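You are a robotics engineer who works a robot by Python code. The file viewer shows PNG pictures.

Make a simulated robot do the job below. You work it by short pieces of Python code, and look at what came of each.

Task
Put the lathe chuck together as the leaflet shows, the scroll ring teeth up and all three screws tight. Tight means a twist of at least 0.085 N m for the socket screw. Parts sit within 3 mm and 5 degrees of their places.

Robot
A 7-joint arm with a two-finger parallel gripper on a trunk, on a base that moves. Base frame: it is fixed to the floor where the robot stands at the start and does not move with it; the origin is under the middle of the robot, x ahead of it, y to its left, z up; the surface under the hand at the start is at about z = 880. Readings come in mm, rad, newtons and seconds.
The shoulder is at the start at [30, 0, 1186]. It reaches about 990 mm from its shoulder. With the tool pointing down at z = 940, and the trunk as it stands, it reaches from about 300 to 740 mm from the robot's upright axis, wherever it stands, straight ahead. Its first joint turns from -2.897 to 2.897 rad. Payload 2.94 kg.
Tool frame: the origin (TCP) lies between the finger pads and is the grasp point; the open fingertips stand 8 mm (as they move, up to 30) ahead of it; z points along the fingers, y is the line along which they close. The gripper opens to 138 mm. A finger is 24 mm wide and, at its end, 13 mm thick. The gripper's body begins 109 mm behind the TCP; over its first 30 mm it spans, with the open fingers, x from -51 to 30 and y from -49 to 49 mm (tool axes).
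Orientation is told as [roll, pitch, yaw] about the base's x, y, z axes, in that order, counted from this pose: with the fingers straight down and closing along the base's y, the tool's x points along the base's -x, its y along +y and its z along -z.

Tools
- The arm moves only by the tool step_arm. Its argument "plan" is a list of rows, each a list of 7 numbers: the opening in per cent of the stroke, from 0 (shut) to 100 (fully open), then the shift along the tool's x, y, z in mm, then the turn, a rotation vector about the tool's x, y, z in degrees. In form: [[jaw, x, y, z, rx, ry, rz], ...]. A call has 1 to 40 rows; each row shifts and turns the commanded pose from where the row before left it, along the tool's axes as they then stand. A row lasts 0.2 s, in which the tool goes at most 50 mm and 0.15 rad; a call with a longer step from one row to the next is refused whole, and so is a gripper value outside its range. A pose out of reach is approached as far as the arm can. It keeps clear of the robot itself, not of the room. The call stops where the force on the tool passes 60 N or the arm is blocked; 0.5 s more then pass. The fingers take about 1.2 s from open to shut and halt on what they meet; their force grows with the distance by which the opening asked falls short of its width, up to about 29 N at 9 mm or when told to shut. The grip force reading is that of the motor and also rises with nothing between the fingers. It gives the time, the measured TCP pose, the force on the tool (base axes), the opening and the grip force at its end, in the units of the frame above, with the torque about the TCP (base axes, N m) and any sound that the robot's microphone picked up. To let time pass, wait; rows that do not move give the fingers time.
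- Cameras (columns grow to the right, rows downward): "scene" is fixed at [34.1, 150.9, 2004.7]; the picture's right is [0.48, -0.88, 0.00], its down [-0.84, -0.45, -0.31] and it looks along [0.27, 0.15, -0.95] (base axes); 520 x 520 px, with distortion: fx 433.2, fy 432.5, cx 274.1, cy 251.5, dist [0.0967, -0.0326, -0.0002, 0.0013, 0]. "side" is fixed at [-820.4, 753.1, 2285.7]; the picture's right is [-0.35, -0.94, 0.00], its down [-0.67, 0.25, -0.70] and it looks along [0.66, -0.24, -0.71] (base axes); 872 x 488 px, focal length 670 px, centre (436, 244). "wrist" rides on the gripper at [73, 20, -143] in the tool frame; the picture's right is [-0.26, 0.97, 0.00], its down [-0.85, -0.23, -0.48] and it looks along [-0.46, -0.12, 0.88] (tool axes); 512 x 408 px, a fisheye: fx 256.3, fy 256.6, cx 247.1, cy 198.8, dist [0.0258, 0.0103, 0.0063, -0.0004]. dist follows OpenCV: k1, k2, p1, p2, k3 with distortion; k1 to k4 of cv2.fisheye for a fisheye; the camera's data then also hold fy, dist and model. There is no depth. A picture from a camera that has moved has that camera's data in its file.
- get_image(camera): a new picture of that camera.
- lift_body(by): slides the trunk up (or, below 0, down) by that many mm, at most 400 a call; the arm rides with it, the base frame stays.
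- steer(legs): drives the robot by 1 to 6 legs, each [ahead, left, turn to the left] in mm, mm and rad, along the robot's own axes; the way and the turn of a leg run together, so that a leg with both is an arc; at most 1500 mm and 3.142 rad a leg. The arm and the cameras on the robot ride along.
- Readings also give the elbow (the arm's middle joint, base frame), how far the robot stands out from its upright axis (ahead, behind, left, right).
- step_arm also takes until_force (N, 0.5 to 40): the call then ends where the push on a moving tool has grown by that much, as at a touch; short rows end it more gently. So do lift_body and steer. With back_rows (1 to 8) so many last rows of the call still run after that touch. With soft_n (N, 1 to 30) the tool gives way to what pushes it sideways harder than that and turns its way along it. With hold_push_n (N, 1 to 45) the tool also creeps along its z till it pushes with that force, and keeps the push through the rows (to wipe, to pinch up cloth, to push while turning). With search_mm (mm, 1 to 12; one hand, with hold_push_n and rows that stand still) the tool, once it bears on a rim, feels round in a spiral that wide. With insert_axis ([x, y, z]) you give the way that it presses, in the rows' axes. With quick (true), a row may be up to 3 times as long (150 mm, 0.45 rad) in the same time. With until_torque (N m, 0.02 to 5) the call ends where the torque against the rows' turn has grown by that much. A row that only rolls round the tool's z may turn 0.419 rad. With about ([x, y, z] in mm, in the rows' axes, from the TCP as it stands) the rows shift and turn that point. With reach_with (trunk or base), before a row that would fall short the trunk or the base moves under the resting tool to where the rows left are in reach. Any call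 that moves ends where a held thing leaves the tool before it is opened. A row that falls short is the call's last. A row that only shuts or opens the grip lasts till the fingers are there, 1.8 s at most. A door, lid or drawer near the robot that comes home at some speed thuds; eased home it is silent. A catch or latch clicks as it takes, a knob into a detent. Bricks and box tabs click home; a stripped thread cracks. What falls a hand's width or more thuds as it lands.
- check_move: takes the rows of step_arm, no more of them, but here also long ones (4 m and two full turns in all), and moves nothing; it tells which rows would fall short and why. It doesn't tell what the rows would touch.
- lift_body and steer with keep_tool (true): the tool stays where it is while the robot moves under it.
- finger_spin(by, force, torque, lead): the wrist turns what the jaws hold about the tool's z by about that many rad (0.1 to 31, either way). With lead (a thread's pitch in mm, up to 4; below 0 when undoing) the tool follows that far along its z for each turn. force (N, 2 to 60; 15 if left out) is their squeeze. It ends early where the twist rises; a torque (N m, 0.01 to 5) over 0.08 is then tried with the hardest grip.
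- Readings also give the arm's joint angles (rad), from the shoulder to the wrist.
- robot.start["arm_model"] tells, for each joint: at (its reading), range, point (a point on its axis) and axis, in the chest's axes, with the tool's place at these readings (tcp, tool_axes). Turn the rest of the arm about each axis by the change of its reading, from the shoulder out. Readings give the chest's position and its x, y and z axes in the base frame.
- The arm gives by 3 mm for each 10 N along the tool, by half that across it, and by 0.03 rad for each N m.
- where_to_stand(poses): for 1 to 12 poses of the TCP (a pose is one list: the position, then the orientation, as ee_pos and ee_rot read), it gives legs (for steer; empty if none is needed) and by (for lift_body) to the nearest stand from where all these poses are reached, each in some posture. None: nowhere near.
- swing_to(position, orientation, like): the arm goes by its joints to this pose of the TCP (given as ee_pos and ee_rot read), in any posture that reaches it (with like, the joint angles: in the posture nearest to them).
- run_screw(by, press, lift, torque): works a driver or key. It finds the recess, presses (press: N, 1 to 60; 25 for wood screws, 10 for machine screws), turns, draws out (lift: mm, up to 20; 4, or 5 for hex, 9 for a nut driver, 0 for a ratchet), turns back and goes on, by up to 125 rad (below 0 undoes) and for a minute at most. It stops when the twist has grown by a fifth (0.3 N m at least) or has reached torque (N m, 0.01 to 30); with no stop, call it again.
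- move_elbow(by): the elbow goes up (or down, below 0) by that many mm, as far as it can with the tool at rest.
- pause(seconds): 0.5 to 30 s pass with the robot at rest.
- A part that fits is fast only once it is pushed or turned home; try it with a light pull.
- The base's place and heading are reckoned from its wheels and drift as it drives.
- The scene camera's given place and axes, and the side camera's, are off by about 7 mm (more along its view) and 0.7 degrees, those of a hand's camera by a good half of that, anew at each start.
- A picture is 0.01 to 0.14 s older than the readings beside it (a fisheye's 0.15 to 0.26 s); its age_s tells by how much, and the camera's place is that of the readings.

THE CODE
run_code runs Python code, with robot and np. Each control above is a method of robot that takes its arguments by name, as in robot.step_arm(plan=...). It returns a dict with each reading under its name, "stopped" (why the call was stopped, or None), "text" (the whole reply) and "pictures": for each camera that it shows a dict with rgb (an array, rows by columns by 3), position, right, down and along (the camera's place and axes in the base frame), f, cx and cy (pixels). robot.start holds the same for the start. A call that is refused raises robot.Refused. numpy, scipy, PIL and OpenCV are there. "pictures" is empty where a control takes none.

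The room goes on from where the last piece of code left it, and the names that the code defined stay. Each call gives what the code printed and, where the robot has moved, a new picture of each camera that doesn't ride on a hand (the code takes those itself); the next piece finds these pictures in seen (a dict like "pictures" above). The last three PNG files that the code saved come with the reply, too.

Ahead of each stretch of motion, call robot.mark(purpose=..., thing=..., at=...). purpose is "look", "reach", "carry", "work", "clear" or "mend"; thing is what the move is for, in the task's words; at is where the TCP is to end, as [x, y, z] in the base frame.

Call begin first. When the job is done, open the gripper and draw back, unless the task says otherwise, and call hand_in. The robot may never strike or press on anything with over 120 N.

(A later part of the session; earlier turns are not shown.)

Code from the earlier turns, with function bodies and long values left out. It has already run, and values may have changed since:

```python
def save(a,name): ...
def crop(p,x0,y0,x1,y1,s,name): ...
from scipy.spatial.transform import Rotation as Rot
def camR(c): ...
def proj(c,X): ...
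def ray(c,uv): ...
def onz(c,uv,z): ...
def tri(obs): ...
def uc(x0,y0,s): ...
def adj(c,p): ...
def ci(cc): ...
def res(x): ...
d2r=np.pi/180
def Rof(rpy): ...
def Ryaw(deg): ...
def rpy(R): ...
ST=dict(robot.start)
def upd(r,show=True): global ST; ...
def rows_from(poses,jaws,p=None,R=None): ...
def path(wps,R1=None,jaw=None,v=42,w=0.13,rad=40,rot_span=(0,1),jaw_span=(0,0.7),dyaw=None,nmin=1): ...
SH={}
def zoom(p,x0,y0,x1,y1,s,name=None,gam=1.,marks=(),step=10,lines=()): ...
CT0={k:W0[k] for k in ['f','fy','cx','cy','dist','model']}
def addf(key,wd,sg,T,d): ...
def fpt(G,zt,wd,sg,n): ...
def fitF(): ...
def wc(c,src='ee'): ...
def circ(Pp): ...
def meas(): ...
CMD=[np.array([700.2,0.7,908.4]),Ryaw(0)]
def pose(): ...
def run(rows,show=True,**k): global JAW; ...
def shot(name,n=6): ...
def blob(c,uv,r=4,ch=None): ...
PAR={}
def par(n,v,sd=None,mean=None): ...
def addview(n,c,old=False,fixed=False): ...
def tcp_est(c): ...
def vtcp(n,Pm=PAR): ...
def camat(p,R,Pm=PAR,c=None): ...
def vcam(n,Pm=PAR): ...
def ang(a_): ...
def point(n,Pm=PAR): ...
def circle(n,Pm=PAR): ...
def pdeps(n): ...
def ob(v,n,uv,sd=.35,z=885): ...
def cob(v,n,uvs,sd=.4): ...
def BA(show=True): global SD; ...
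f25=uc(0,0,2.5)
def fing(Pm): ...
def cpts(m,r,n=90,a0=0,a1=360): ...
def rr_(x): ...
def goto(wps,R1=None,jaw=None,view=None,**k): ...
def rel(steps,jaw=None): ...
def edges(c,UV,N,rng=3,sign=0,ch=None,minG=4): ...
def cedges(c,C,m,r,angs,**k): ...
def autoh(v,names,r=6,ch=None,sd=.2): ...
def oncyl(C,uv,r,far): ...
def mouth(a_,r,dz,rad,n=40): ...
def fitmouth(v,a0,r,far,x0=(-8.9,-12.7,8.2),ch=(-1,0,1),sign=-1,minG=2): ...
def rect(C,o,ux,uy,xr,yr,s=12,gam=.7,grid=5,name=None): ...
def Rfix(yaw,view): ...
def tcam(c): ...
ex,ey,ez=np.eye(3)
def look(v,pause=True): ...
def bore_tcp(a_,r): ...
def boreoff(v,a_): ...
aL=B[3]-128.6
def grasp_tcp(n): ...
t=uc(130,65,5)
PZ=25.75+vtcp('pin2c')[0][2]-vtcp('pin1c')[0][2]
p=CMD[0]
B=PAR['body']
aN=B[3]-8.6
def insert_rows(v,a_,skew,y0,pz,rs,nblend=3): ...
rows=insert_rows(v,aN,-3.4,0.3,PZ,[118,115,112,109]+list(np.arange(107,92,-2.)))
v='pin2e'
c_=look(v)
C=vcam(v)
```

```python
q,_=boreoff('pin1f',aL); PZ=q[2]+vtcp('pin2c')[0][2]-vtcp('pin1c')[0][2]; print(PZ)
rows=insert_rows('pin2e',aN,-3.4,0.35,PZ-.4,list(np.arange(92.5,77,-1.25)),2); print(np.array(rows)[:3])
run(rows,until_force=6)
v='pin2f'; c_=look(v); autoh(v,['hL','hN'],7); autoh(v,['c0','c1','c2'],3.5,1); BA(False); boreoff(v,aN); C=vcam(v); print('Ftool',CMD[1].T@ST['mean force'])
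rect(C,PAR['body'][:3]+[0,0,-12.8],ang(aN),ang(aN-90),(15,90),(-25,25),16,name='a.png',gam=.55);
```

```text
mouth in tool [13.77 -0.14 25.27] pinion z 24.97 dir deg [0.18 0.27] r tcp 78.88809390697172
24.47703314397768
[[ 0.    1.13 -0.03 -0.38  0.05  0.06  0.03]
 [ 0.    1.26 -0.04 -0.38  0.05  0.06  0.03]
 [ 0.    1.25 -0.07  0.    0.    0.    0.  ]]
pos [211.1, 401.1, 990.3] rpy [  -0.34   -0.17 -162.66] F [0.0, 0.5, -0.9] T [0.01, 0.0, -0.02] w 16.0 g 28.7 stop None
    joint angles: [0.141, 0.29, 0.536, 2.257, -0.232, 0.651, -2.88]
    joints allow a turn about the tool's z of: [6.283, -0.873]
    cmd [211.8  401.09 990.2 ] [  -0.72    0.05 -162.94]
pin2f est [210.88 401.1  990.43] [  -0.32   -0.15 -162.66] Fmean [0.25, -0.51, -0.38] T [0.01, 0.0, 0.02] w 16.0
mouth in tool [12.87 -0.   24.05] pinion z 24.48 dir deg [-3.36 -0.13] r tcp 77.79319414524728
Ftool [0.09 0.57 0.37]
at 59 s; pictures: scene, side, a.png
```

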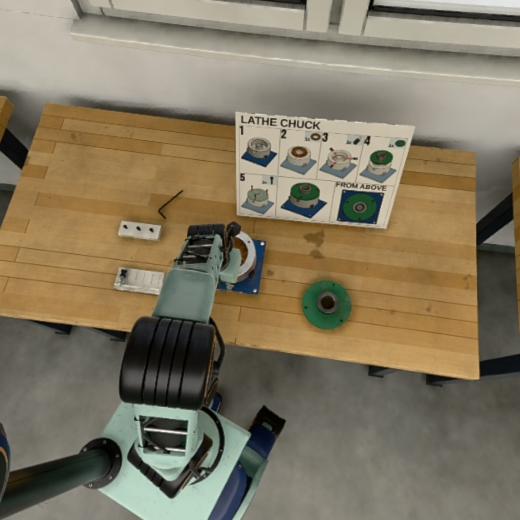

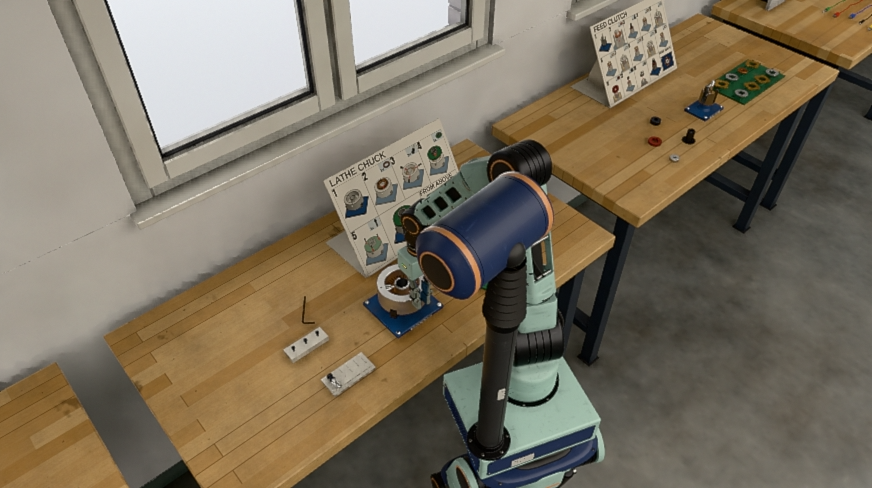

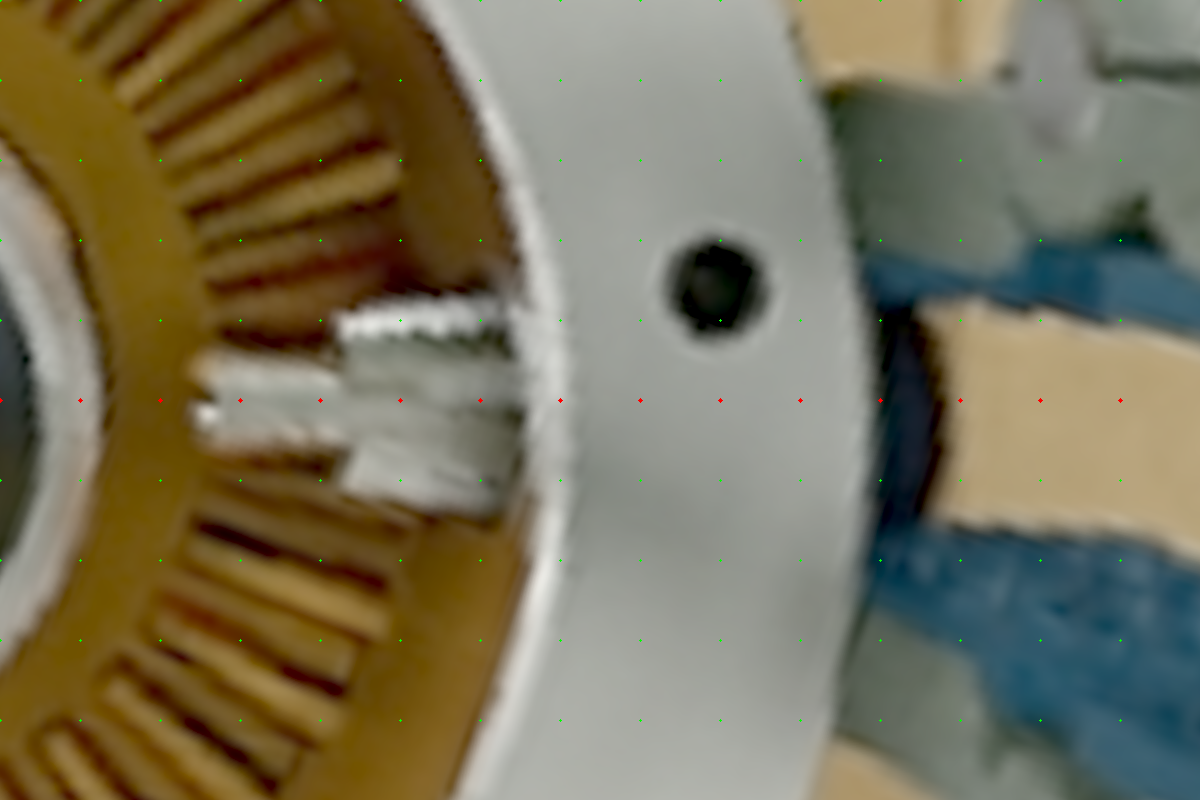

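```python
robot.mark(purpose='work',thing='second pinion',at=list(map(float,bore_tcp(aN,77)-[0,0,2])))
run([[0,.7,0,0,0,0,0],[17,0,0,0,0,0,0],[17,-5,0.3,.5,0,0,-1.6],[17,-4.2,0.3,1,0,0,-1.6],[2,0,0,0,0,0,0]])
run([[2,1.3,0,0,0,0,0]]*5+[[2,.8,0,0,0,0,0]]*9,until_force=6)
v='pin2h'; c_=look(v); autoh(v,['hL','hN'],7); autoh(v,['c0','c1','c2'],3.5,1); BA(False); boreoff(v,aN); C=vcam(v)
zoom(c_,70,0,370,230,4,'b.png',.7,marks=[proj(C,[point(n) for n in('hN','hL','hR')])])
rect(C,PAR['body'][:3]+[0,0,-12.8],ang(aN),ang(aN-90),(10,85),(-25,25),16,name='a.png',gam=.55);
```

```text
pos [204.0, 398.1, 988.1] rpy [  -0.29   -0.06 -159.57] F [-0.6, -0.3, -0.6] T [0.0, 0.01, -0.01] w 3.4 g 0.1 stop None
    joint angles: [0.161, 0.278, 0.552, 2.285, -0.234, 0.634, -2.934]
    joints allow a turn about the tool's z of: [6.283, -0.873]
    cmd [203.89 397.93 988.69] [  -0.71    0.09 -159.74]
pos [211.7, 401.5, 990.5] rpy [  -0.23   -0.23 -159.68] F [-1.0, -0.6, 0.2] T [0.01, 0.01, -0.02] w 3.4 g 0.1 stop stopped in row 14: the force on the tool changed by as much as was asked; the commanded pose now lies on the row's line, as far along as the tool got
    joint angles: [0.152, 0.297, 0.546, 2.255, -0.244, 0.648, -2.925]
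    joints allow a turn about the tool's z of: [6.283, -0.873]
    stopped in row 14: the force on the tool changed by as much as was asked; the commanded pose now lies on the row's line, as far along as the tool got
    cmd [211.7 401.5 990.5] [  -0.71    0.09 -159.74]
pin2h est [211.98 401.23 990.05] [  -0.31   -0.29 -159.68] Fmean [-0.3, -0.63, -0.24] T [0.0, 0.04, 0.02] w 2.8
mouth in tool [11.9  -0.05 22.84] pinion z 24.48 dir deg [-0.29 -0.27] r tcp 76.79103752056409
at 65 s; pictures: scene, side, b.png, a.png
```

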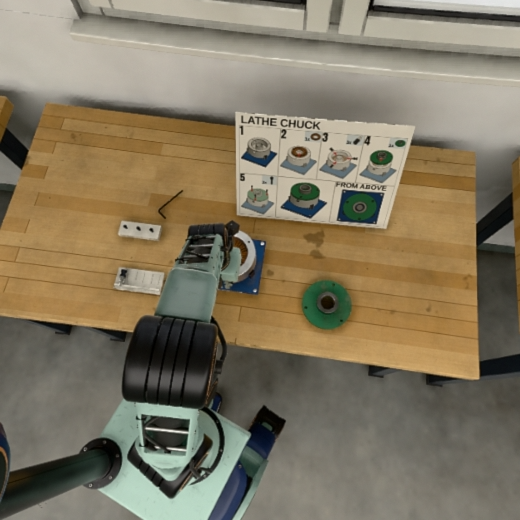

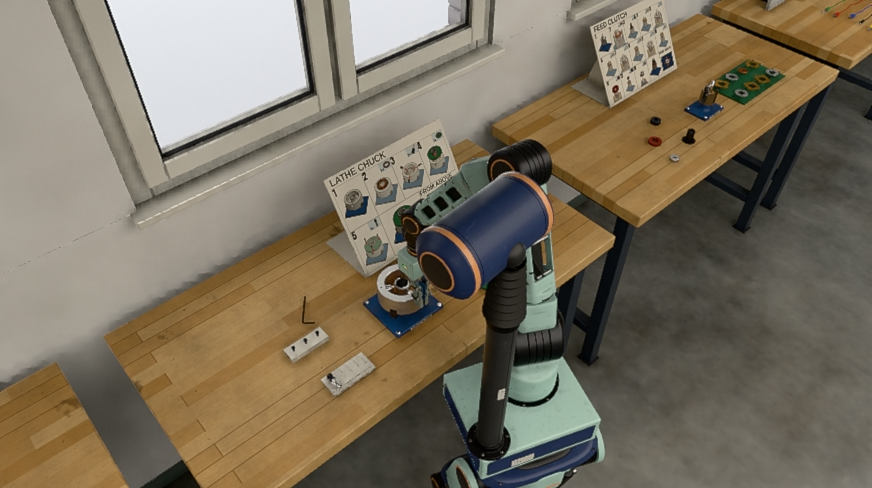

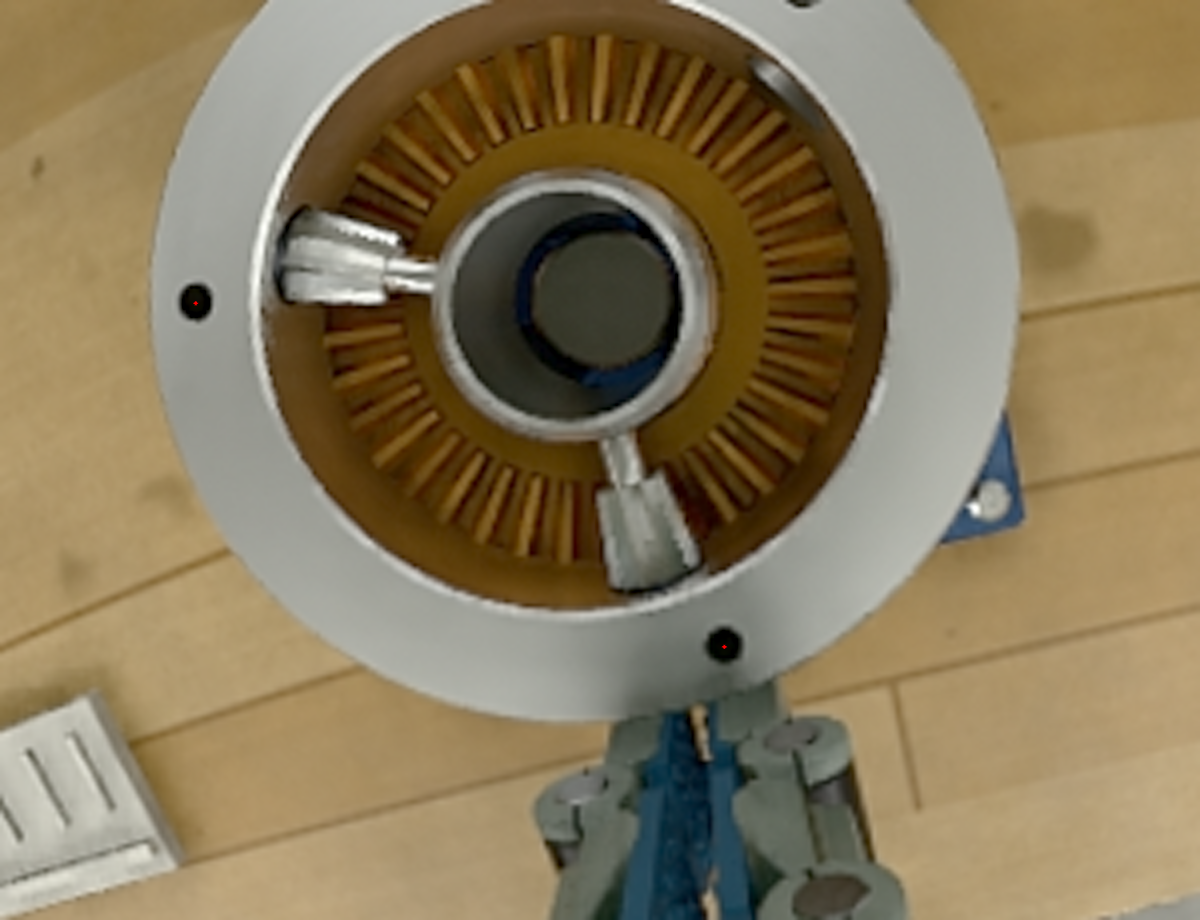

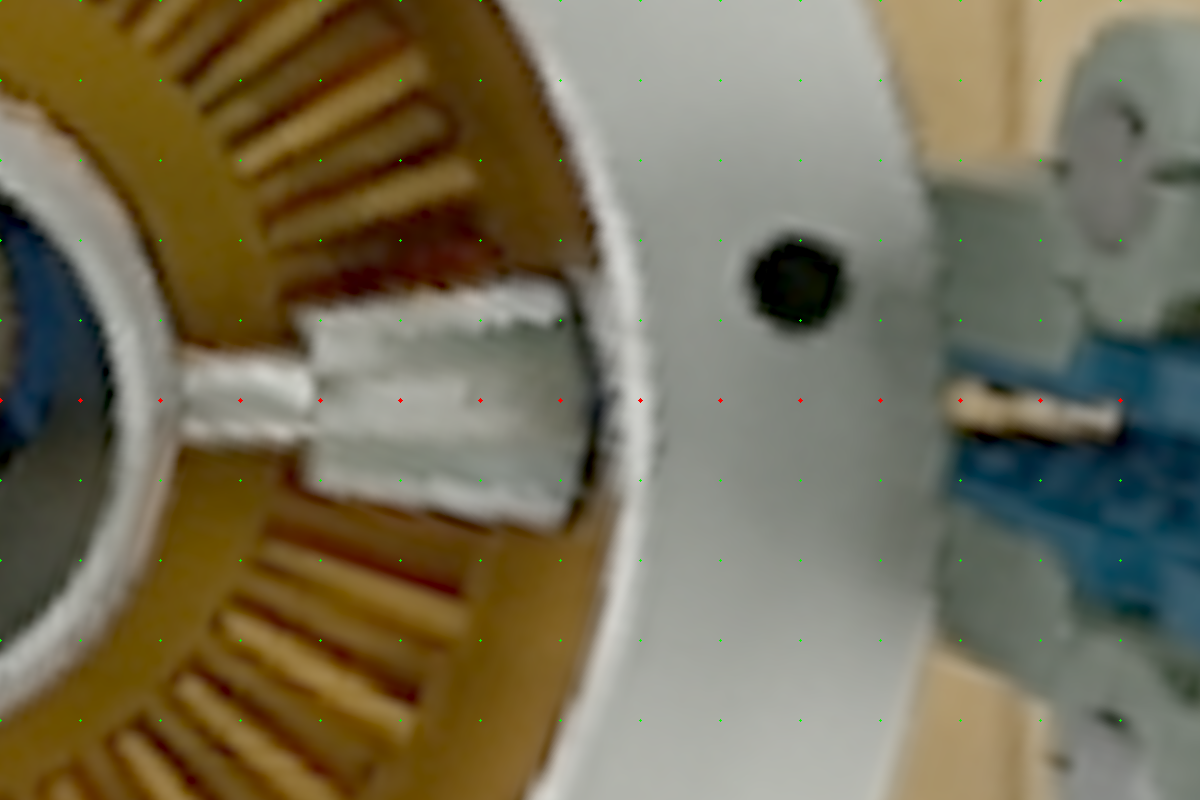

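```python
tp=grasp_tcp('p3')+[0,0,.6]+.5*ang(110.8); p=CMD[0]
robot.mark(purpose='reach',thing='third pinion',at=list(map(float,tp)))
RP=Rof(np.array([.45,0,20.5])*d2r)
run(path([p+45*ang(aN),tp+[0,0,65],tp+[0,0,2.5]],RP,21,rad=40,rot_span=(.04,.93),jaw_span=(.15,1),v=30,w=.145,dyaw=-180))
v='pin3a'; c_=look(v); print(tp)
rect(tcam(c_),[0,0,vtcp(v)[0][2]-vtcp('pin1c')[0][2]+25.1],-ex,-ey,(-60,15),(-25,25),16,name='a.png')
zoom(c_,80,75,310,240,5,'b.png',marks=[proj(vcam(v),[point(n) for n in('rk0','rk1','rk2','rk3')])]);
```

```text
pos [135.2, 671.8, 921.7] rpy [-0.11  0.23 20.86] F [-0.7, -0.3, -0.2] T [0.02, -0.02, 0.0] w 29.1 g 0.1 stop None
    joint angles: [-0.977, 0.628, 0.012, 1.887, -0.012, 0.63, 0.635]
    joints allow a turn about the tool's z of: [3.142, -4.538]
    cmd [134.46 672.95 924.34] [ 0.45  0.   20.5 ]
pin3a est [134.66 671.27 921.49] [-0.03  0.17 20.75] Fmean [0.24, -0.17, 0.11] T [0.0, 0.0, 0.03] w 29.1
[134.46 672.95 921.84]
at 71 s; pictures: scene, side, a.png, b.png
```

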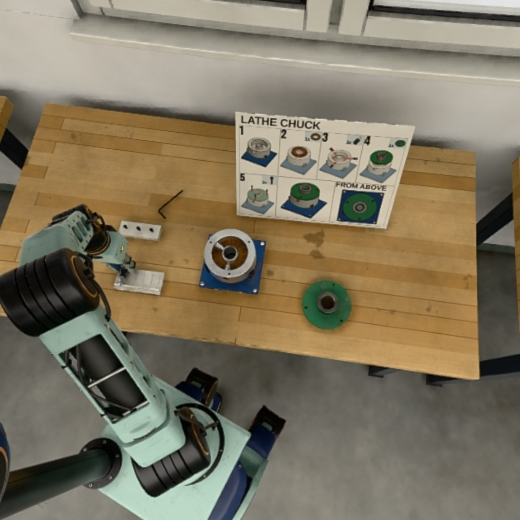

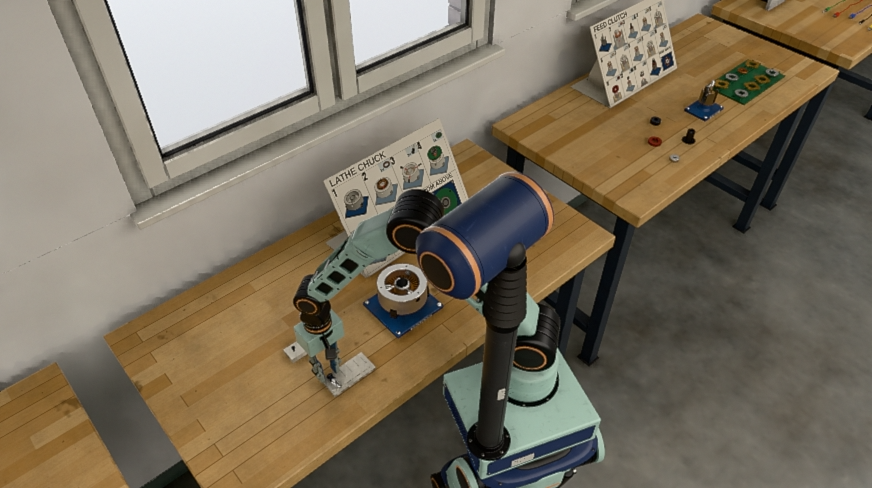

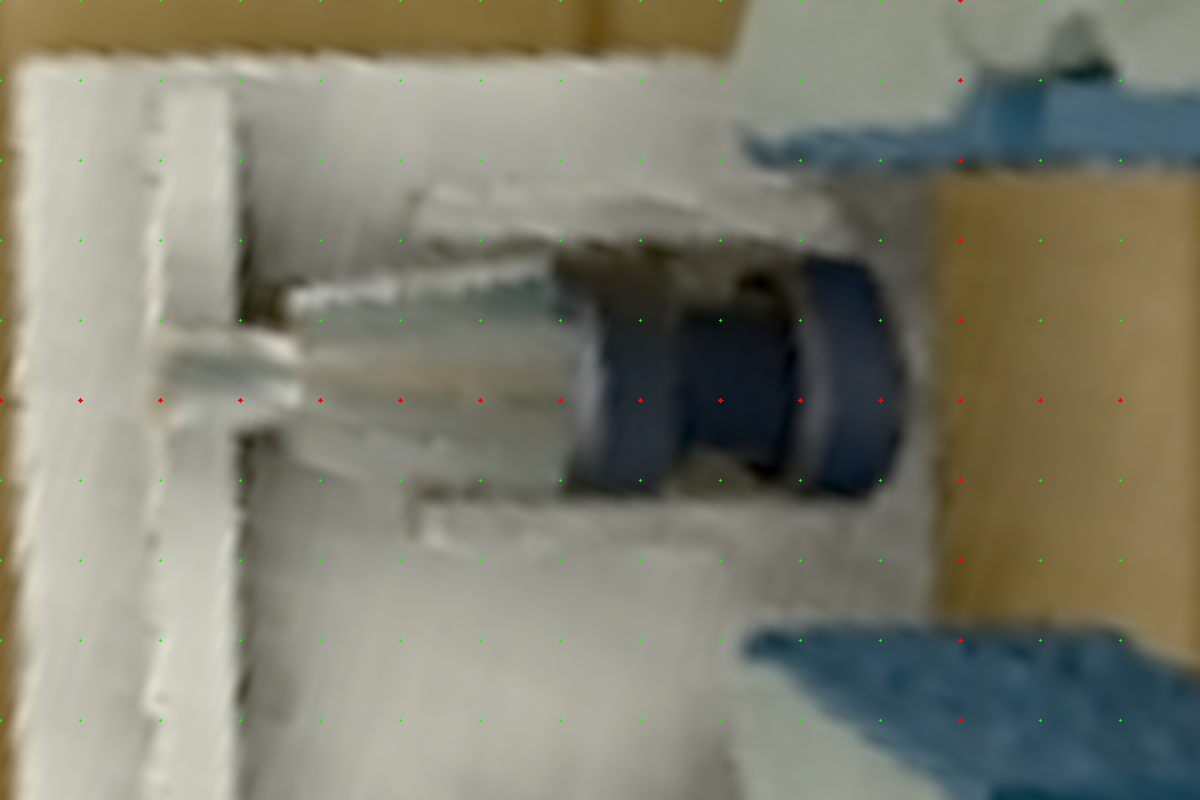

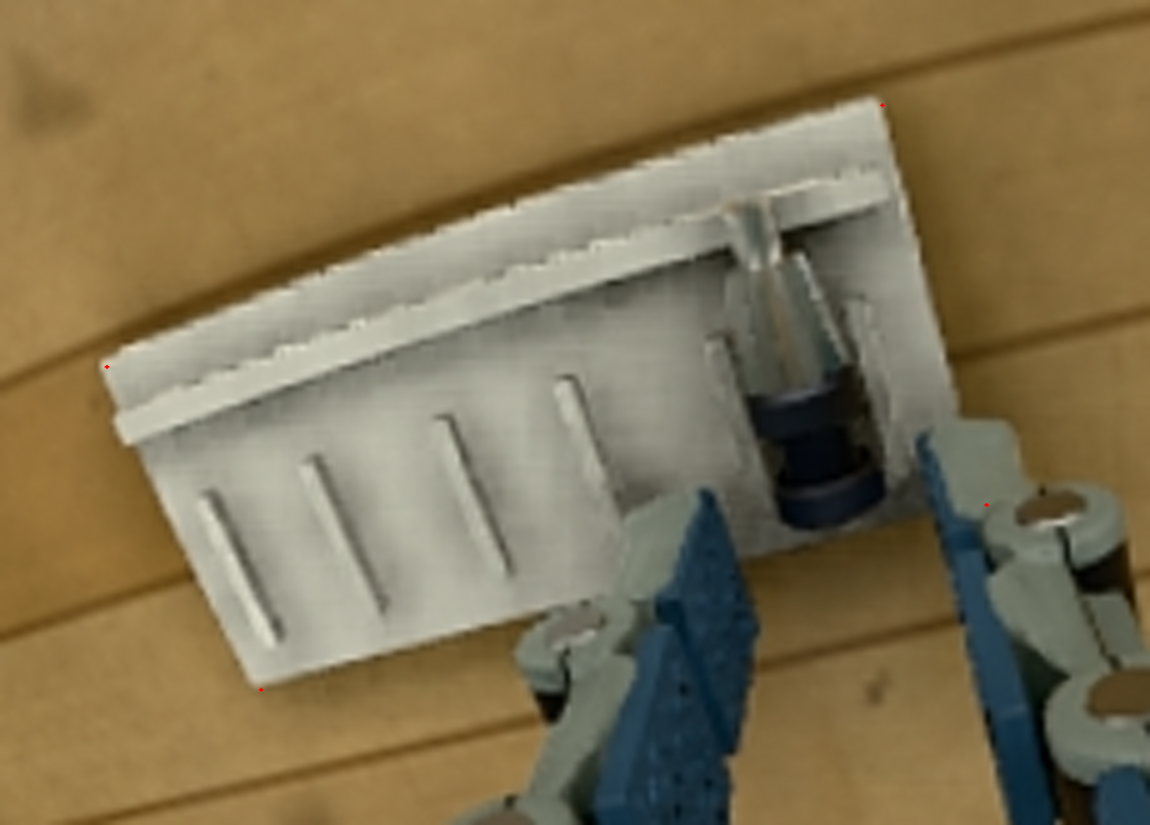

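```python
t=uc(80,75,5)
for n,q in dict(rk0=(100,362),rk1=(880,96),rk3=(256,689)).items(): ob('pin3a',n,t(*q),.45)
BA(False); dz=vtcp('pin3a')[0][2]-vtcp('pin1c')[0][2]; print(dz)
run([[21,.3,1.1,float(dz-.5),0,0,0],[0,0,0,0,0,0,0]])
v='pin3b'; c_=look(v)
rect(tcam(c_),[0,0,25.6],-ex,-ey,(-60,15),(-25,25),16,name='a.png')
zoom(c_,80,75,310,240,5,'b.png',marks=[proj(vcam(v),[point(n) for n in('rk0','rk1','rk2','rk3')])]);
```

```text
-0.06182712399299817
pos [133.1, 672.5, 921.2] rpy [-0.06  0.17 20.8 ] F [0.9, -0.8, 1.5] T [-0.02, 0.02, 0.01] w 15.9 g 28.8 stop None
    joint angles: [-0.979, 0.627, 0.012, 1.89, -0.012, 0.628, 0.637]
    joints allow a turn about the tool's z of: [3.142, -4.538]
    cmd [133.8  673.87 924.91] [ 0.45  0.   20.5 ]
pin3b est [133.44 672.82 921.23] [-0.05  0.19 20.8 ] Fmean [0.02, 0.24, 0.17] T [-0.05, -0.02, 0.0] w 15.9
at 72 s; pictures: scene, side, a.png, b.png
```

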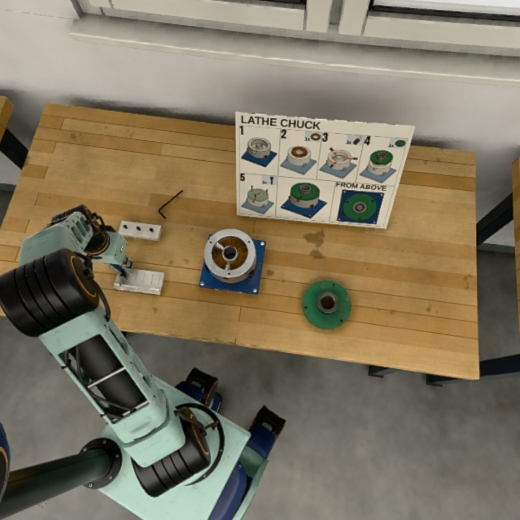

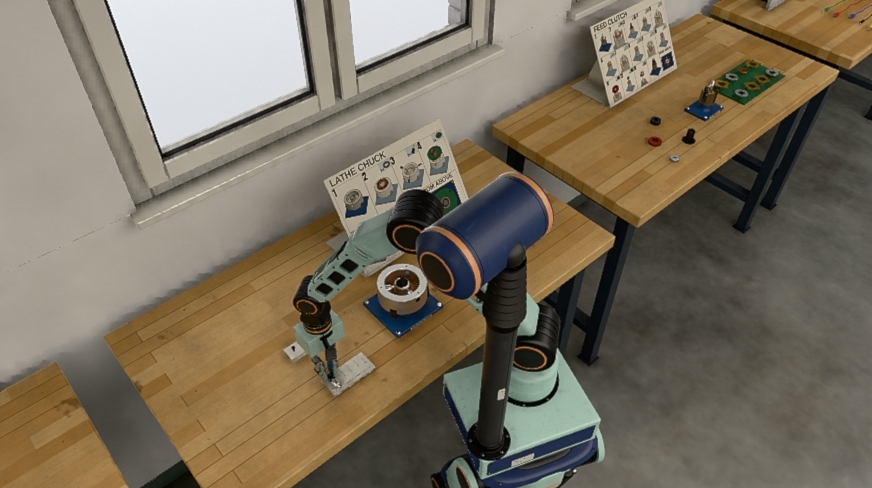

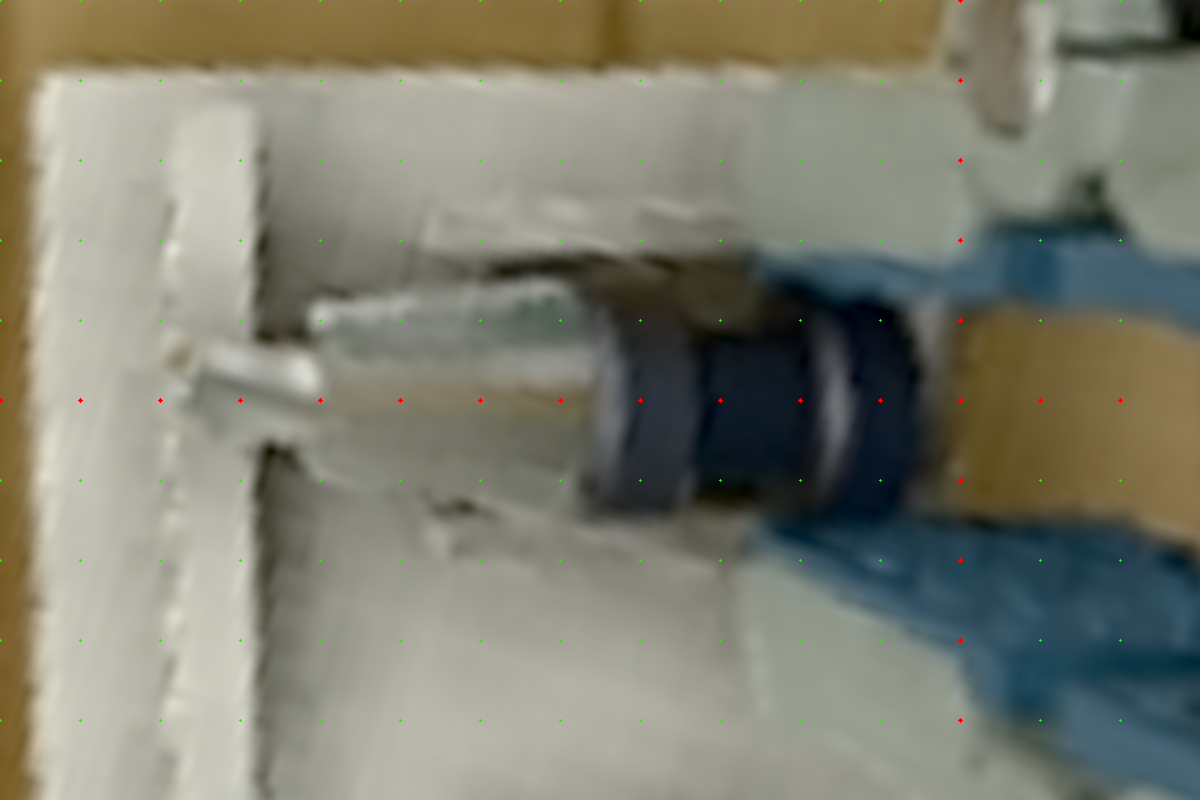

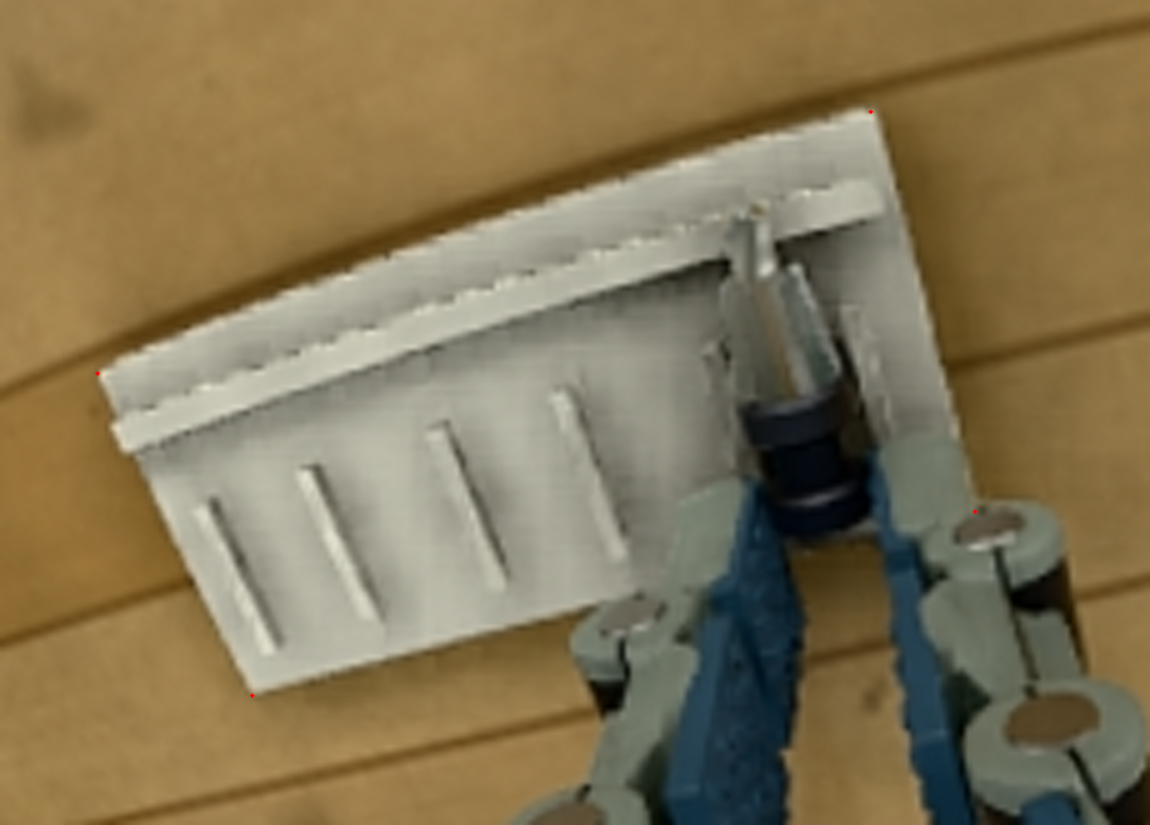

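```python
t=uc(80,75,5)
for n,q in dict(rk0=(96,372),rk1=(875,106),rk3=(252,696)).items(): ob('pin3b',n,t(*q),.45)
BA(False); B=PAR['body']; aR=B[3]+120-8.6-360
PZ=boreoff('pin1f',aL)[0][2]-.15+vtcp('pin3b')[0][2]-vtcp('pin1c')[0][2]; print(PZ)
CMD[0]=vtcp('pin3b')[0]+[0,0,.7]; p=CMD[0]
robot.mark(purpose='carry',thing='third pinion',at=list(map(float,bore_tcp(aR,77))))
q=bore_tcp(aR,140)
run(path([[p[0],p[1],1040],[q[0],q[1],1045],q,bore_tcp(aR,119)],Ryaw(aR),0,rad=50,rot_span=(.15,.85),v=38,w=.14))
v='pin3d'; c_=look(v); C=vcam(v)
zoom(c_,0,0,512,408,2.5,'b.png',.8,marks=[proj(C,[point(n) for n in('hN','hL','hR','bNL','bNR','bFR','c0','c1','c2')])],lines=[proj(C,cpts(*circle('bi'))),proj(C,cpts(*circle('bo')))])
rect(tcam(c_),[0,0,PZ],-ex,-ey,(-60,15),(-25,25),16,name='a.png');
```

```text
mouth in tool [13.7  -0.16 25.32] pinion z 24.48 dir deg [0.18 0.27] r tcp 78.81705364007097
24.905793986574395
pos [376.4, 354.0, 996.1] rpy [ -0.11  -0.57 -39.08] F [0.0, -0.9, -0.2] T [0.0, 0.03, 0.02] w 15.9 g 28.4 stop None
    joint angles: [-0.408, 0.578, -0.337, 1.737, 0.229, 0.86, 0.656]
    joints allow a turn about the tool's z of: [2.967, -4.538]
    cmd [375.78 352.63 991.59] [  0.     0.   -39.33]
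pin3d est [376.76 354.22 996.4 ] [ -0.17  -0.51 -39.11] Fmean [-0.31, -0.18, -0.08] T [-0.02, 0.02, -0.02] w 15.9
at 77 s; pictures: scene, side, b.png, a.png
```

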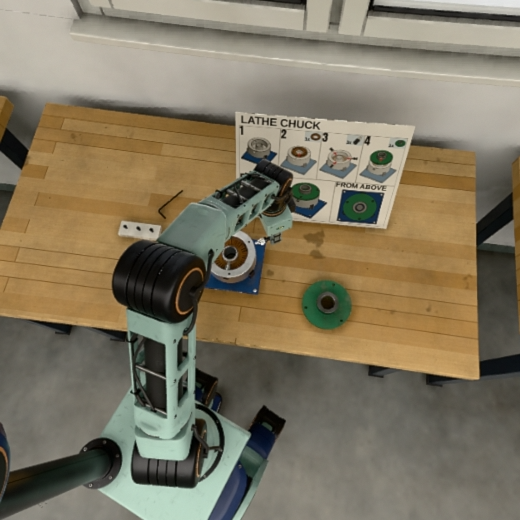

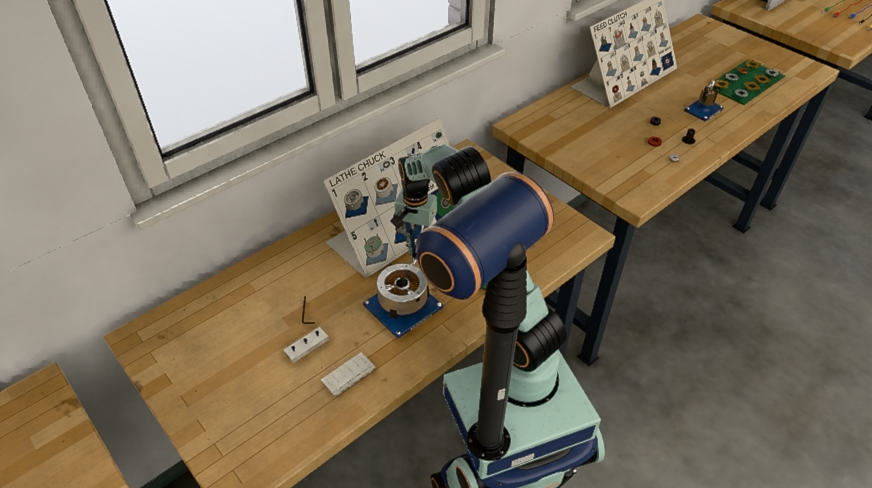

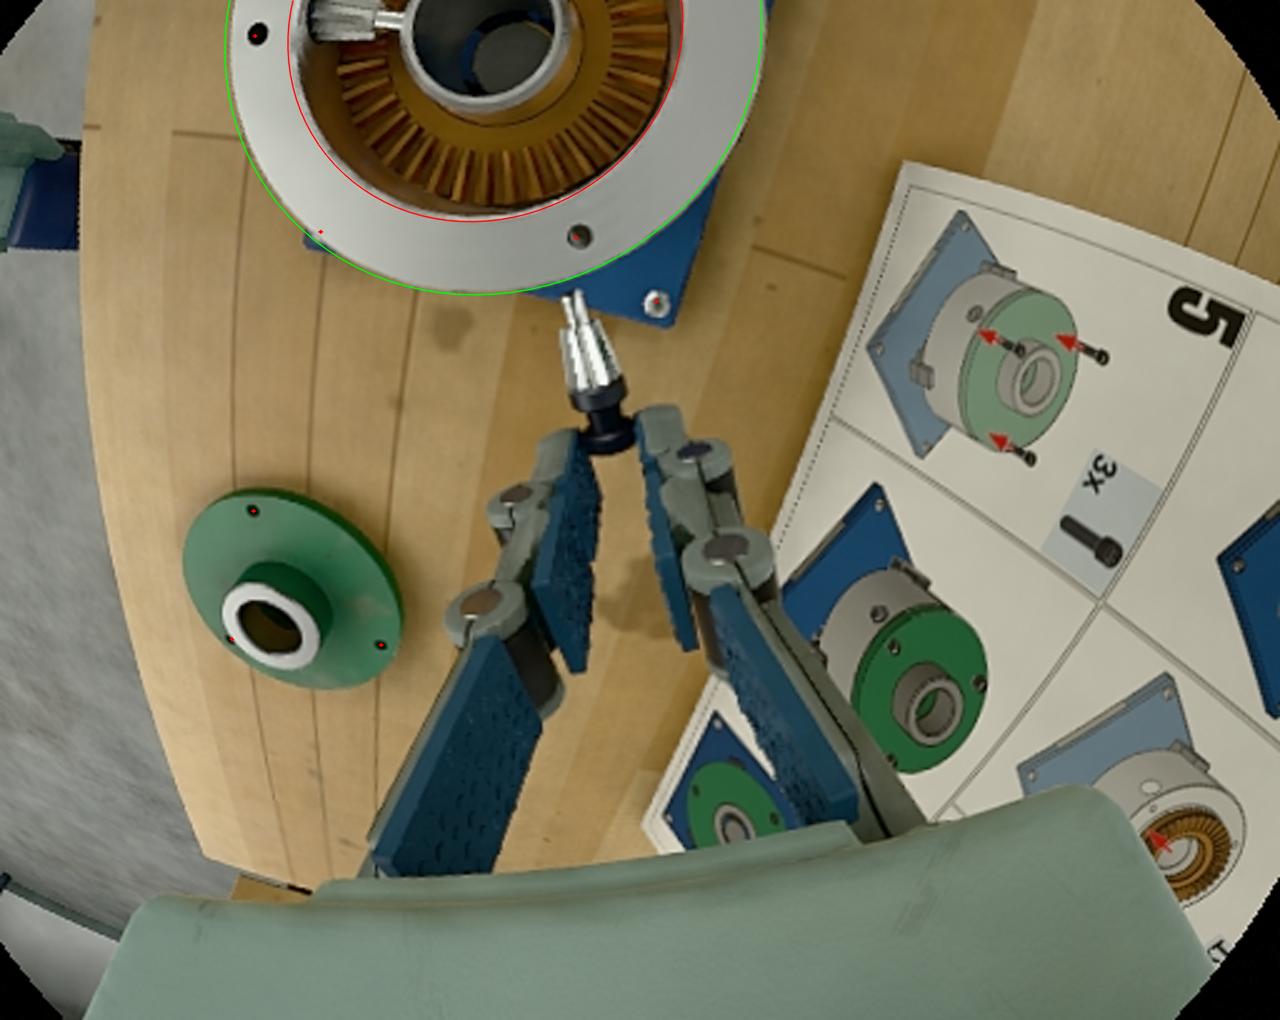

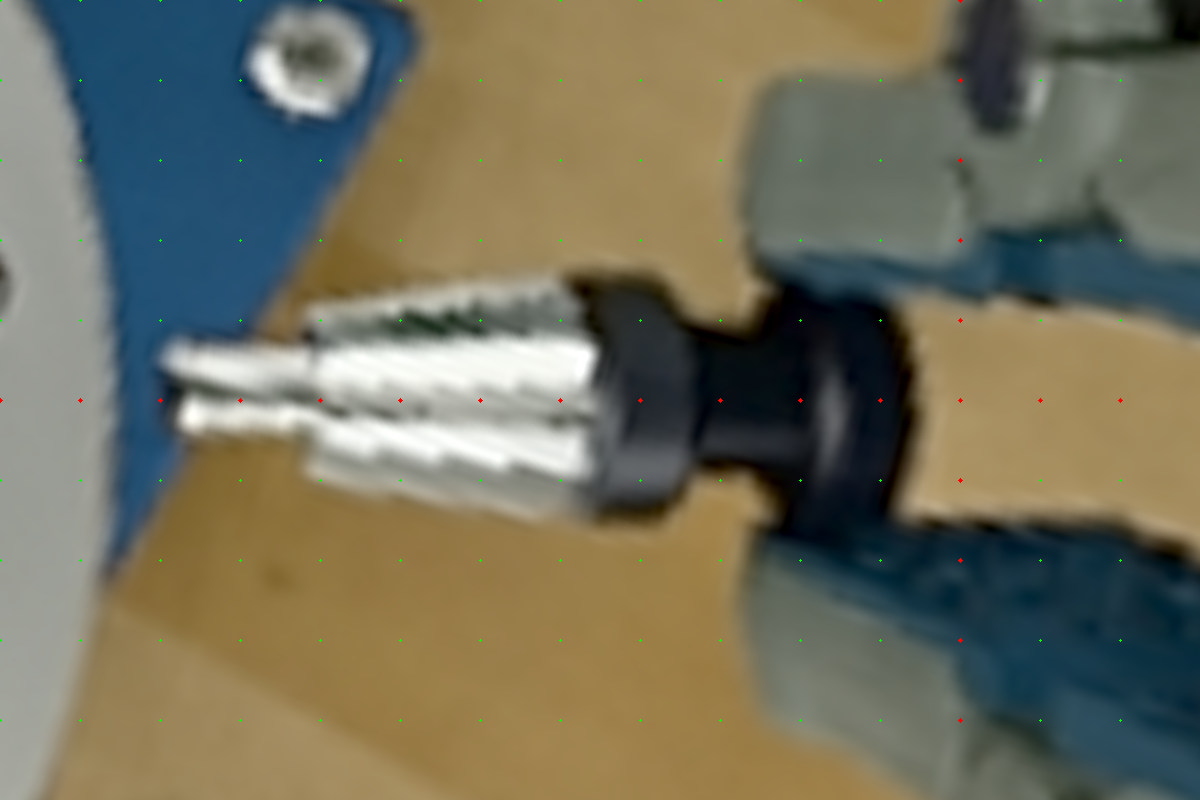

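```python
v='pin3d'; c_=SH[v]
autoh(v,['hR','hN'],7); autoh(v,['c0','c1'],3.5,1); ob(v,'bFR',f25(656,304),.7); ob(v,'lbl',f25(903,159),.8)
BA(False); cob(v,'bo',cedges(c_,vcam(v),*circle('bo'),np.arange(240,380,8),rng=2,ch=(-1,0,1)),.5)
BA(); CT=adj(CT0,PAR['he']); B=PAR['body']; aR=B[3]+120-8.6-360; boreoff(v,aR)
PZ=boreoff('pin1f',aL)[0][2]-.15+vtcp('pin3b')[0][2]-vtcp('pin1c')[0][2]
rows=insert_rows(v,aR,1.0,-.2,PZ+.3,[118,115.5,112.5,109.5]+list(np.arange(107,92,-2.)))
print(np.array(rows)[:5])
run(rows,until_force=5)
v='pin3e'; c_=look(v); autoh(v,['hR','hN'],7); autoh(v,['c0','c1'],3.5,1); BA(False); boreoff(v,aR); C=vcam(v)
rect(C,PAR['body'][:3]+[0,0,-12.8],ang(aR),ang(aR-90),(25,100),(-25,25),16,name='a.png',gam=.55);
zoom(SH['pin3d'],300,70,500,320,5,'b.png');
```

```text
chi2 286.8 868 he [-0.17 -2.62  2.31  0.04  0.24  0.13] [0.13 0.32 0.56 0.05 0.04 0.03] cam [  74.31   19.75 -139.03]
  drift [ 0.08 -2.61  0.11  0.  ] [0.77 1.16 0.34 0.  ]
  body [283.81 428.11 979.39 209.31] [0.14 0.13 0.63 0.05]
  rh [56.08] [0.09]
  Ro [64.87] [0.12]
  Ri [46.8] [0.1]
  cov [303.69 154.6  890.9    8.  ] [0.28 0.48 0.73 0.08]
  zhub [20.3] [0.57]
  Rhub [27.82] [0.24]
mouth in tool [53.94 -0.65 29.19] pinion z 24.91 dir deg [ 0.29 -0.52] r tcp 118.67066366717229
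mouth in tool [13.67 -0.22 25.41] pinion z 24.91 dir deg [0.18 0.27] r tcp 78.78748317558816
[[ 0.    0.69 -0.25  1.45 -0.03  0.17 -0.24]
 [ 0.    2.51 -0.23  1.44 -0.03  0.17 -0.24]
 [ 0.    3.01 -0.21  1.44 -0.03  0.17 -0.24]
 [ 0.    3.    0.05 -0.    0.    0.    0.  ]
 [ 0.    2.5   0.04 -0.    0.    0.    0.  ]]
pos [356.1, 369.5, 990.4] rpy [  0.    0.  -38.5] F [0.6, 0.2, 0.7] T [0.02, 0.02, -0.01] w 15.9 g 28.9 stop None
    joint angles: [-0.442, 0.55, -0.326, 1.803, 0.23, 0.826, 0.675]
    joints allow a turn about the tool's z of: [2.967, -4.712]
    cmd [355.49 368.45 987.47] [  0.09   0.52 -38.62]
pin3e est [356.02 369.63 990.39] [  0.02   0.06 -38.5 ] Fmean [-0.09, -0.31, 0.64] T [0.01, 0.0, 0.01] w 15.9
mouth in tool [27.76 -0.18 24.12] pinion z 25.02 dir deg [0.83 0.04] r tcp 92.76900073399581
at 80 s; pictures: scene, side, a.png, b.png
```

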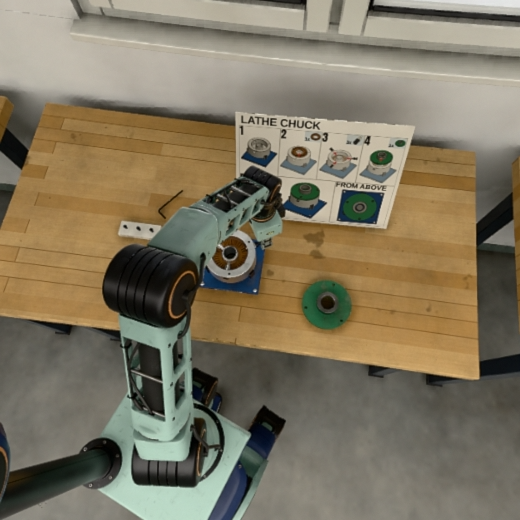

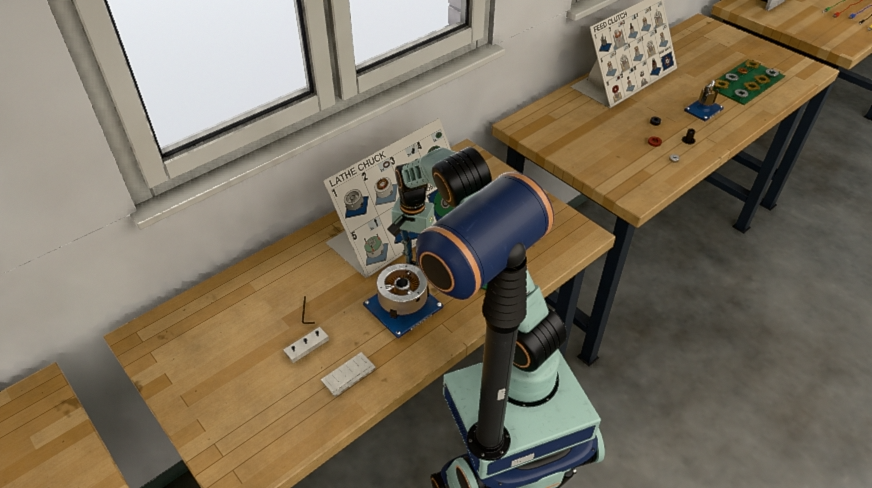

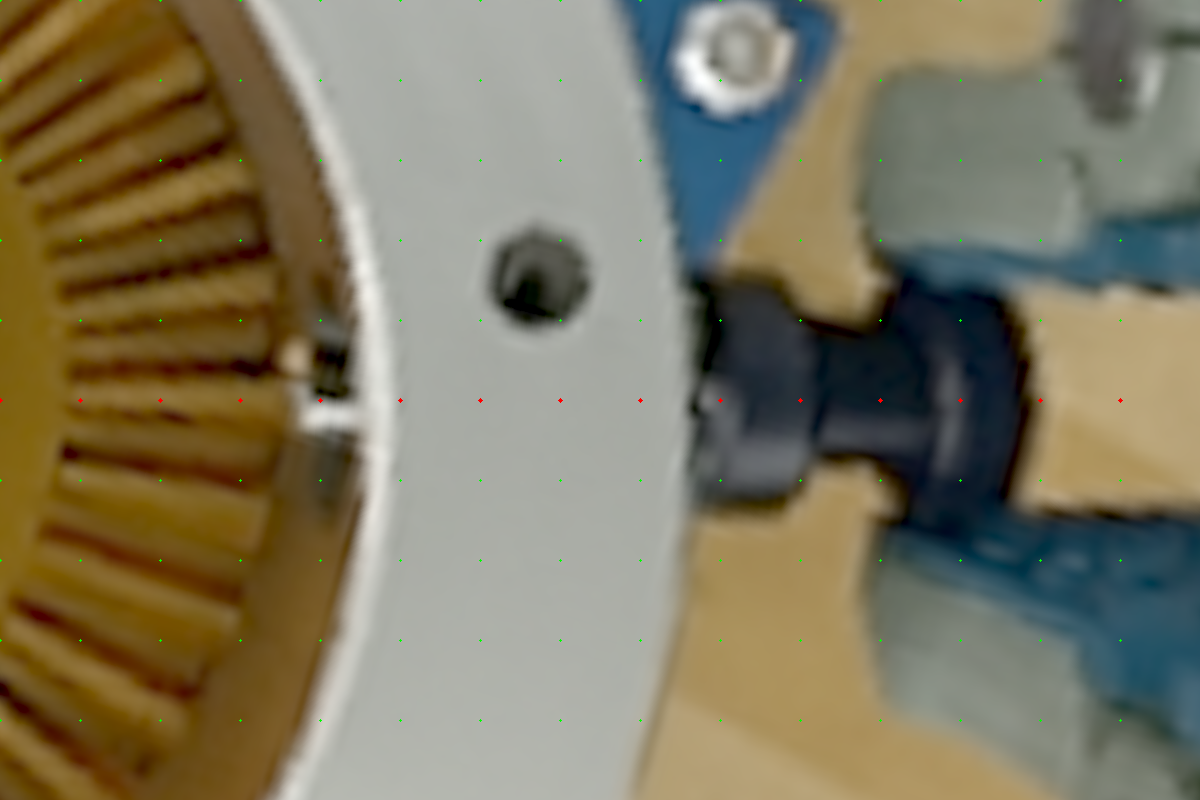

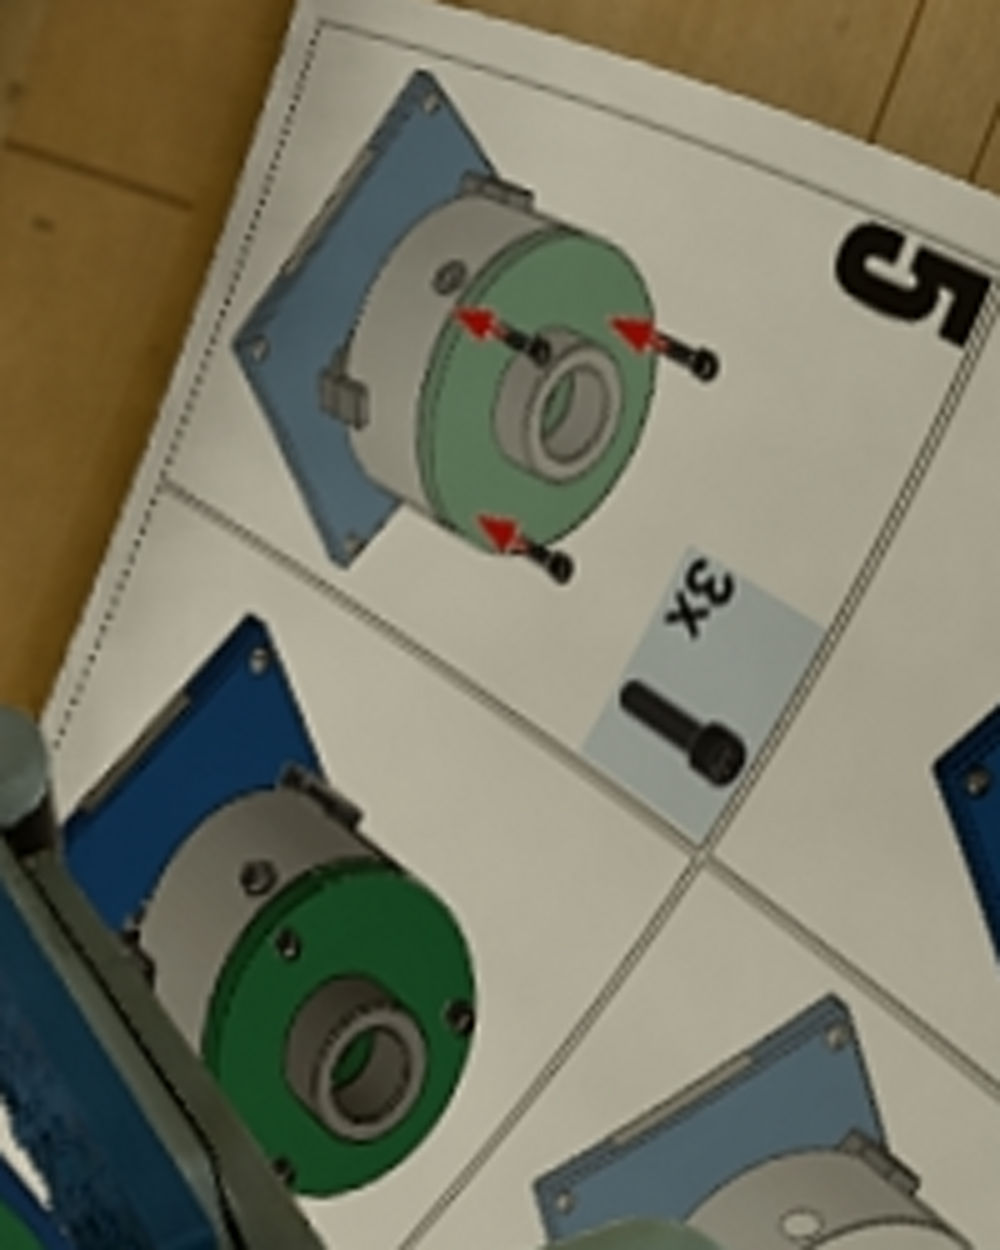

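```python
rows=insert_rows('pin3e',aR,.9,-.2,PZ-.2,list(np.arange(91.5,76.9,-1.2)),2); print(np.array(rows)[:3])
run(rows,until_force=6)
v='pin3f'; c_=look(v); autoh(v,['hR','hN'],7); autoh(v,['c0','c1'],3.5,1); BA(False); boreoff(v,aR); C=vcam(v); print('Ftool',CMD[1].T@ST['mean force'])
rect(C,PAR['body'][:3]+[0,0,-12.8],ang(aR),ang(aR-90),(15,90),(-25,25),16,name='a.png',gam=.55);
```

```text
[[ 0.    1.27 -0.17 -0.36  0.01 -0.02 -0.03]
 [ 0.    1.2  -0.17 -0.36  0.01 -0.02 -0.03]
 [ 0.    1.2   0.02 -0.    0.    0.    0.  ]]
pos [345.3, 379.4, 991.8] rpy [  0.    0.  -38.5] F [0.1, 0.5, 0.1] T [0.0, -0.04, 0.01] w 15.9 g 29.3 stop None
    joint angles: [-0.468, 0.525, -0.326, 1.841, 0.223, 0.81, 0.702]
    joints allow a turn about the tool's z of: [2.967, -4.712]
    cmd [343.15 378.11 988.32] [  0.07   0.48 -38.55]
pin3f est [345.06 379.   991.53] [  0.04  -0.02 -38.54] Fmean [0.19, 0.65, 0.21] T [0.02, -0.01, -0.02] w 15.9
mouth in tool [12.64  0.16 24.98] pinion z 25.02 dir deg [ 0.79 -0.03] r tcp 77.63357731698947
Ftool [ 0.26  0.63 -0.21]
at 83 s; pictures: scene, side, a.png
```

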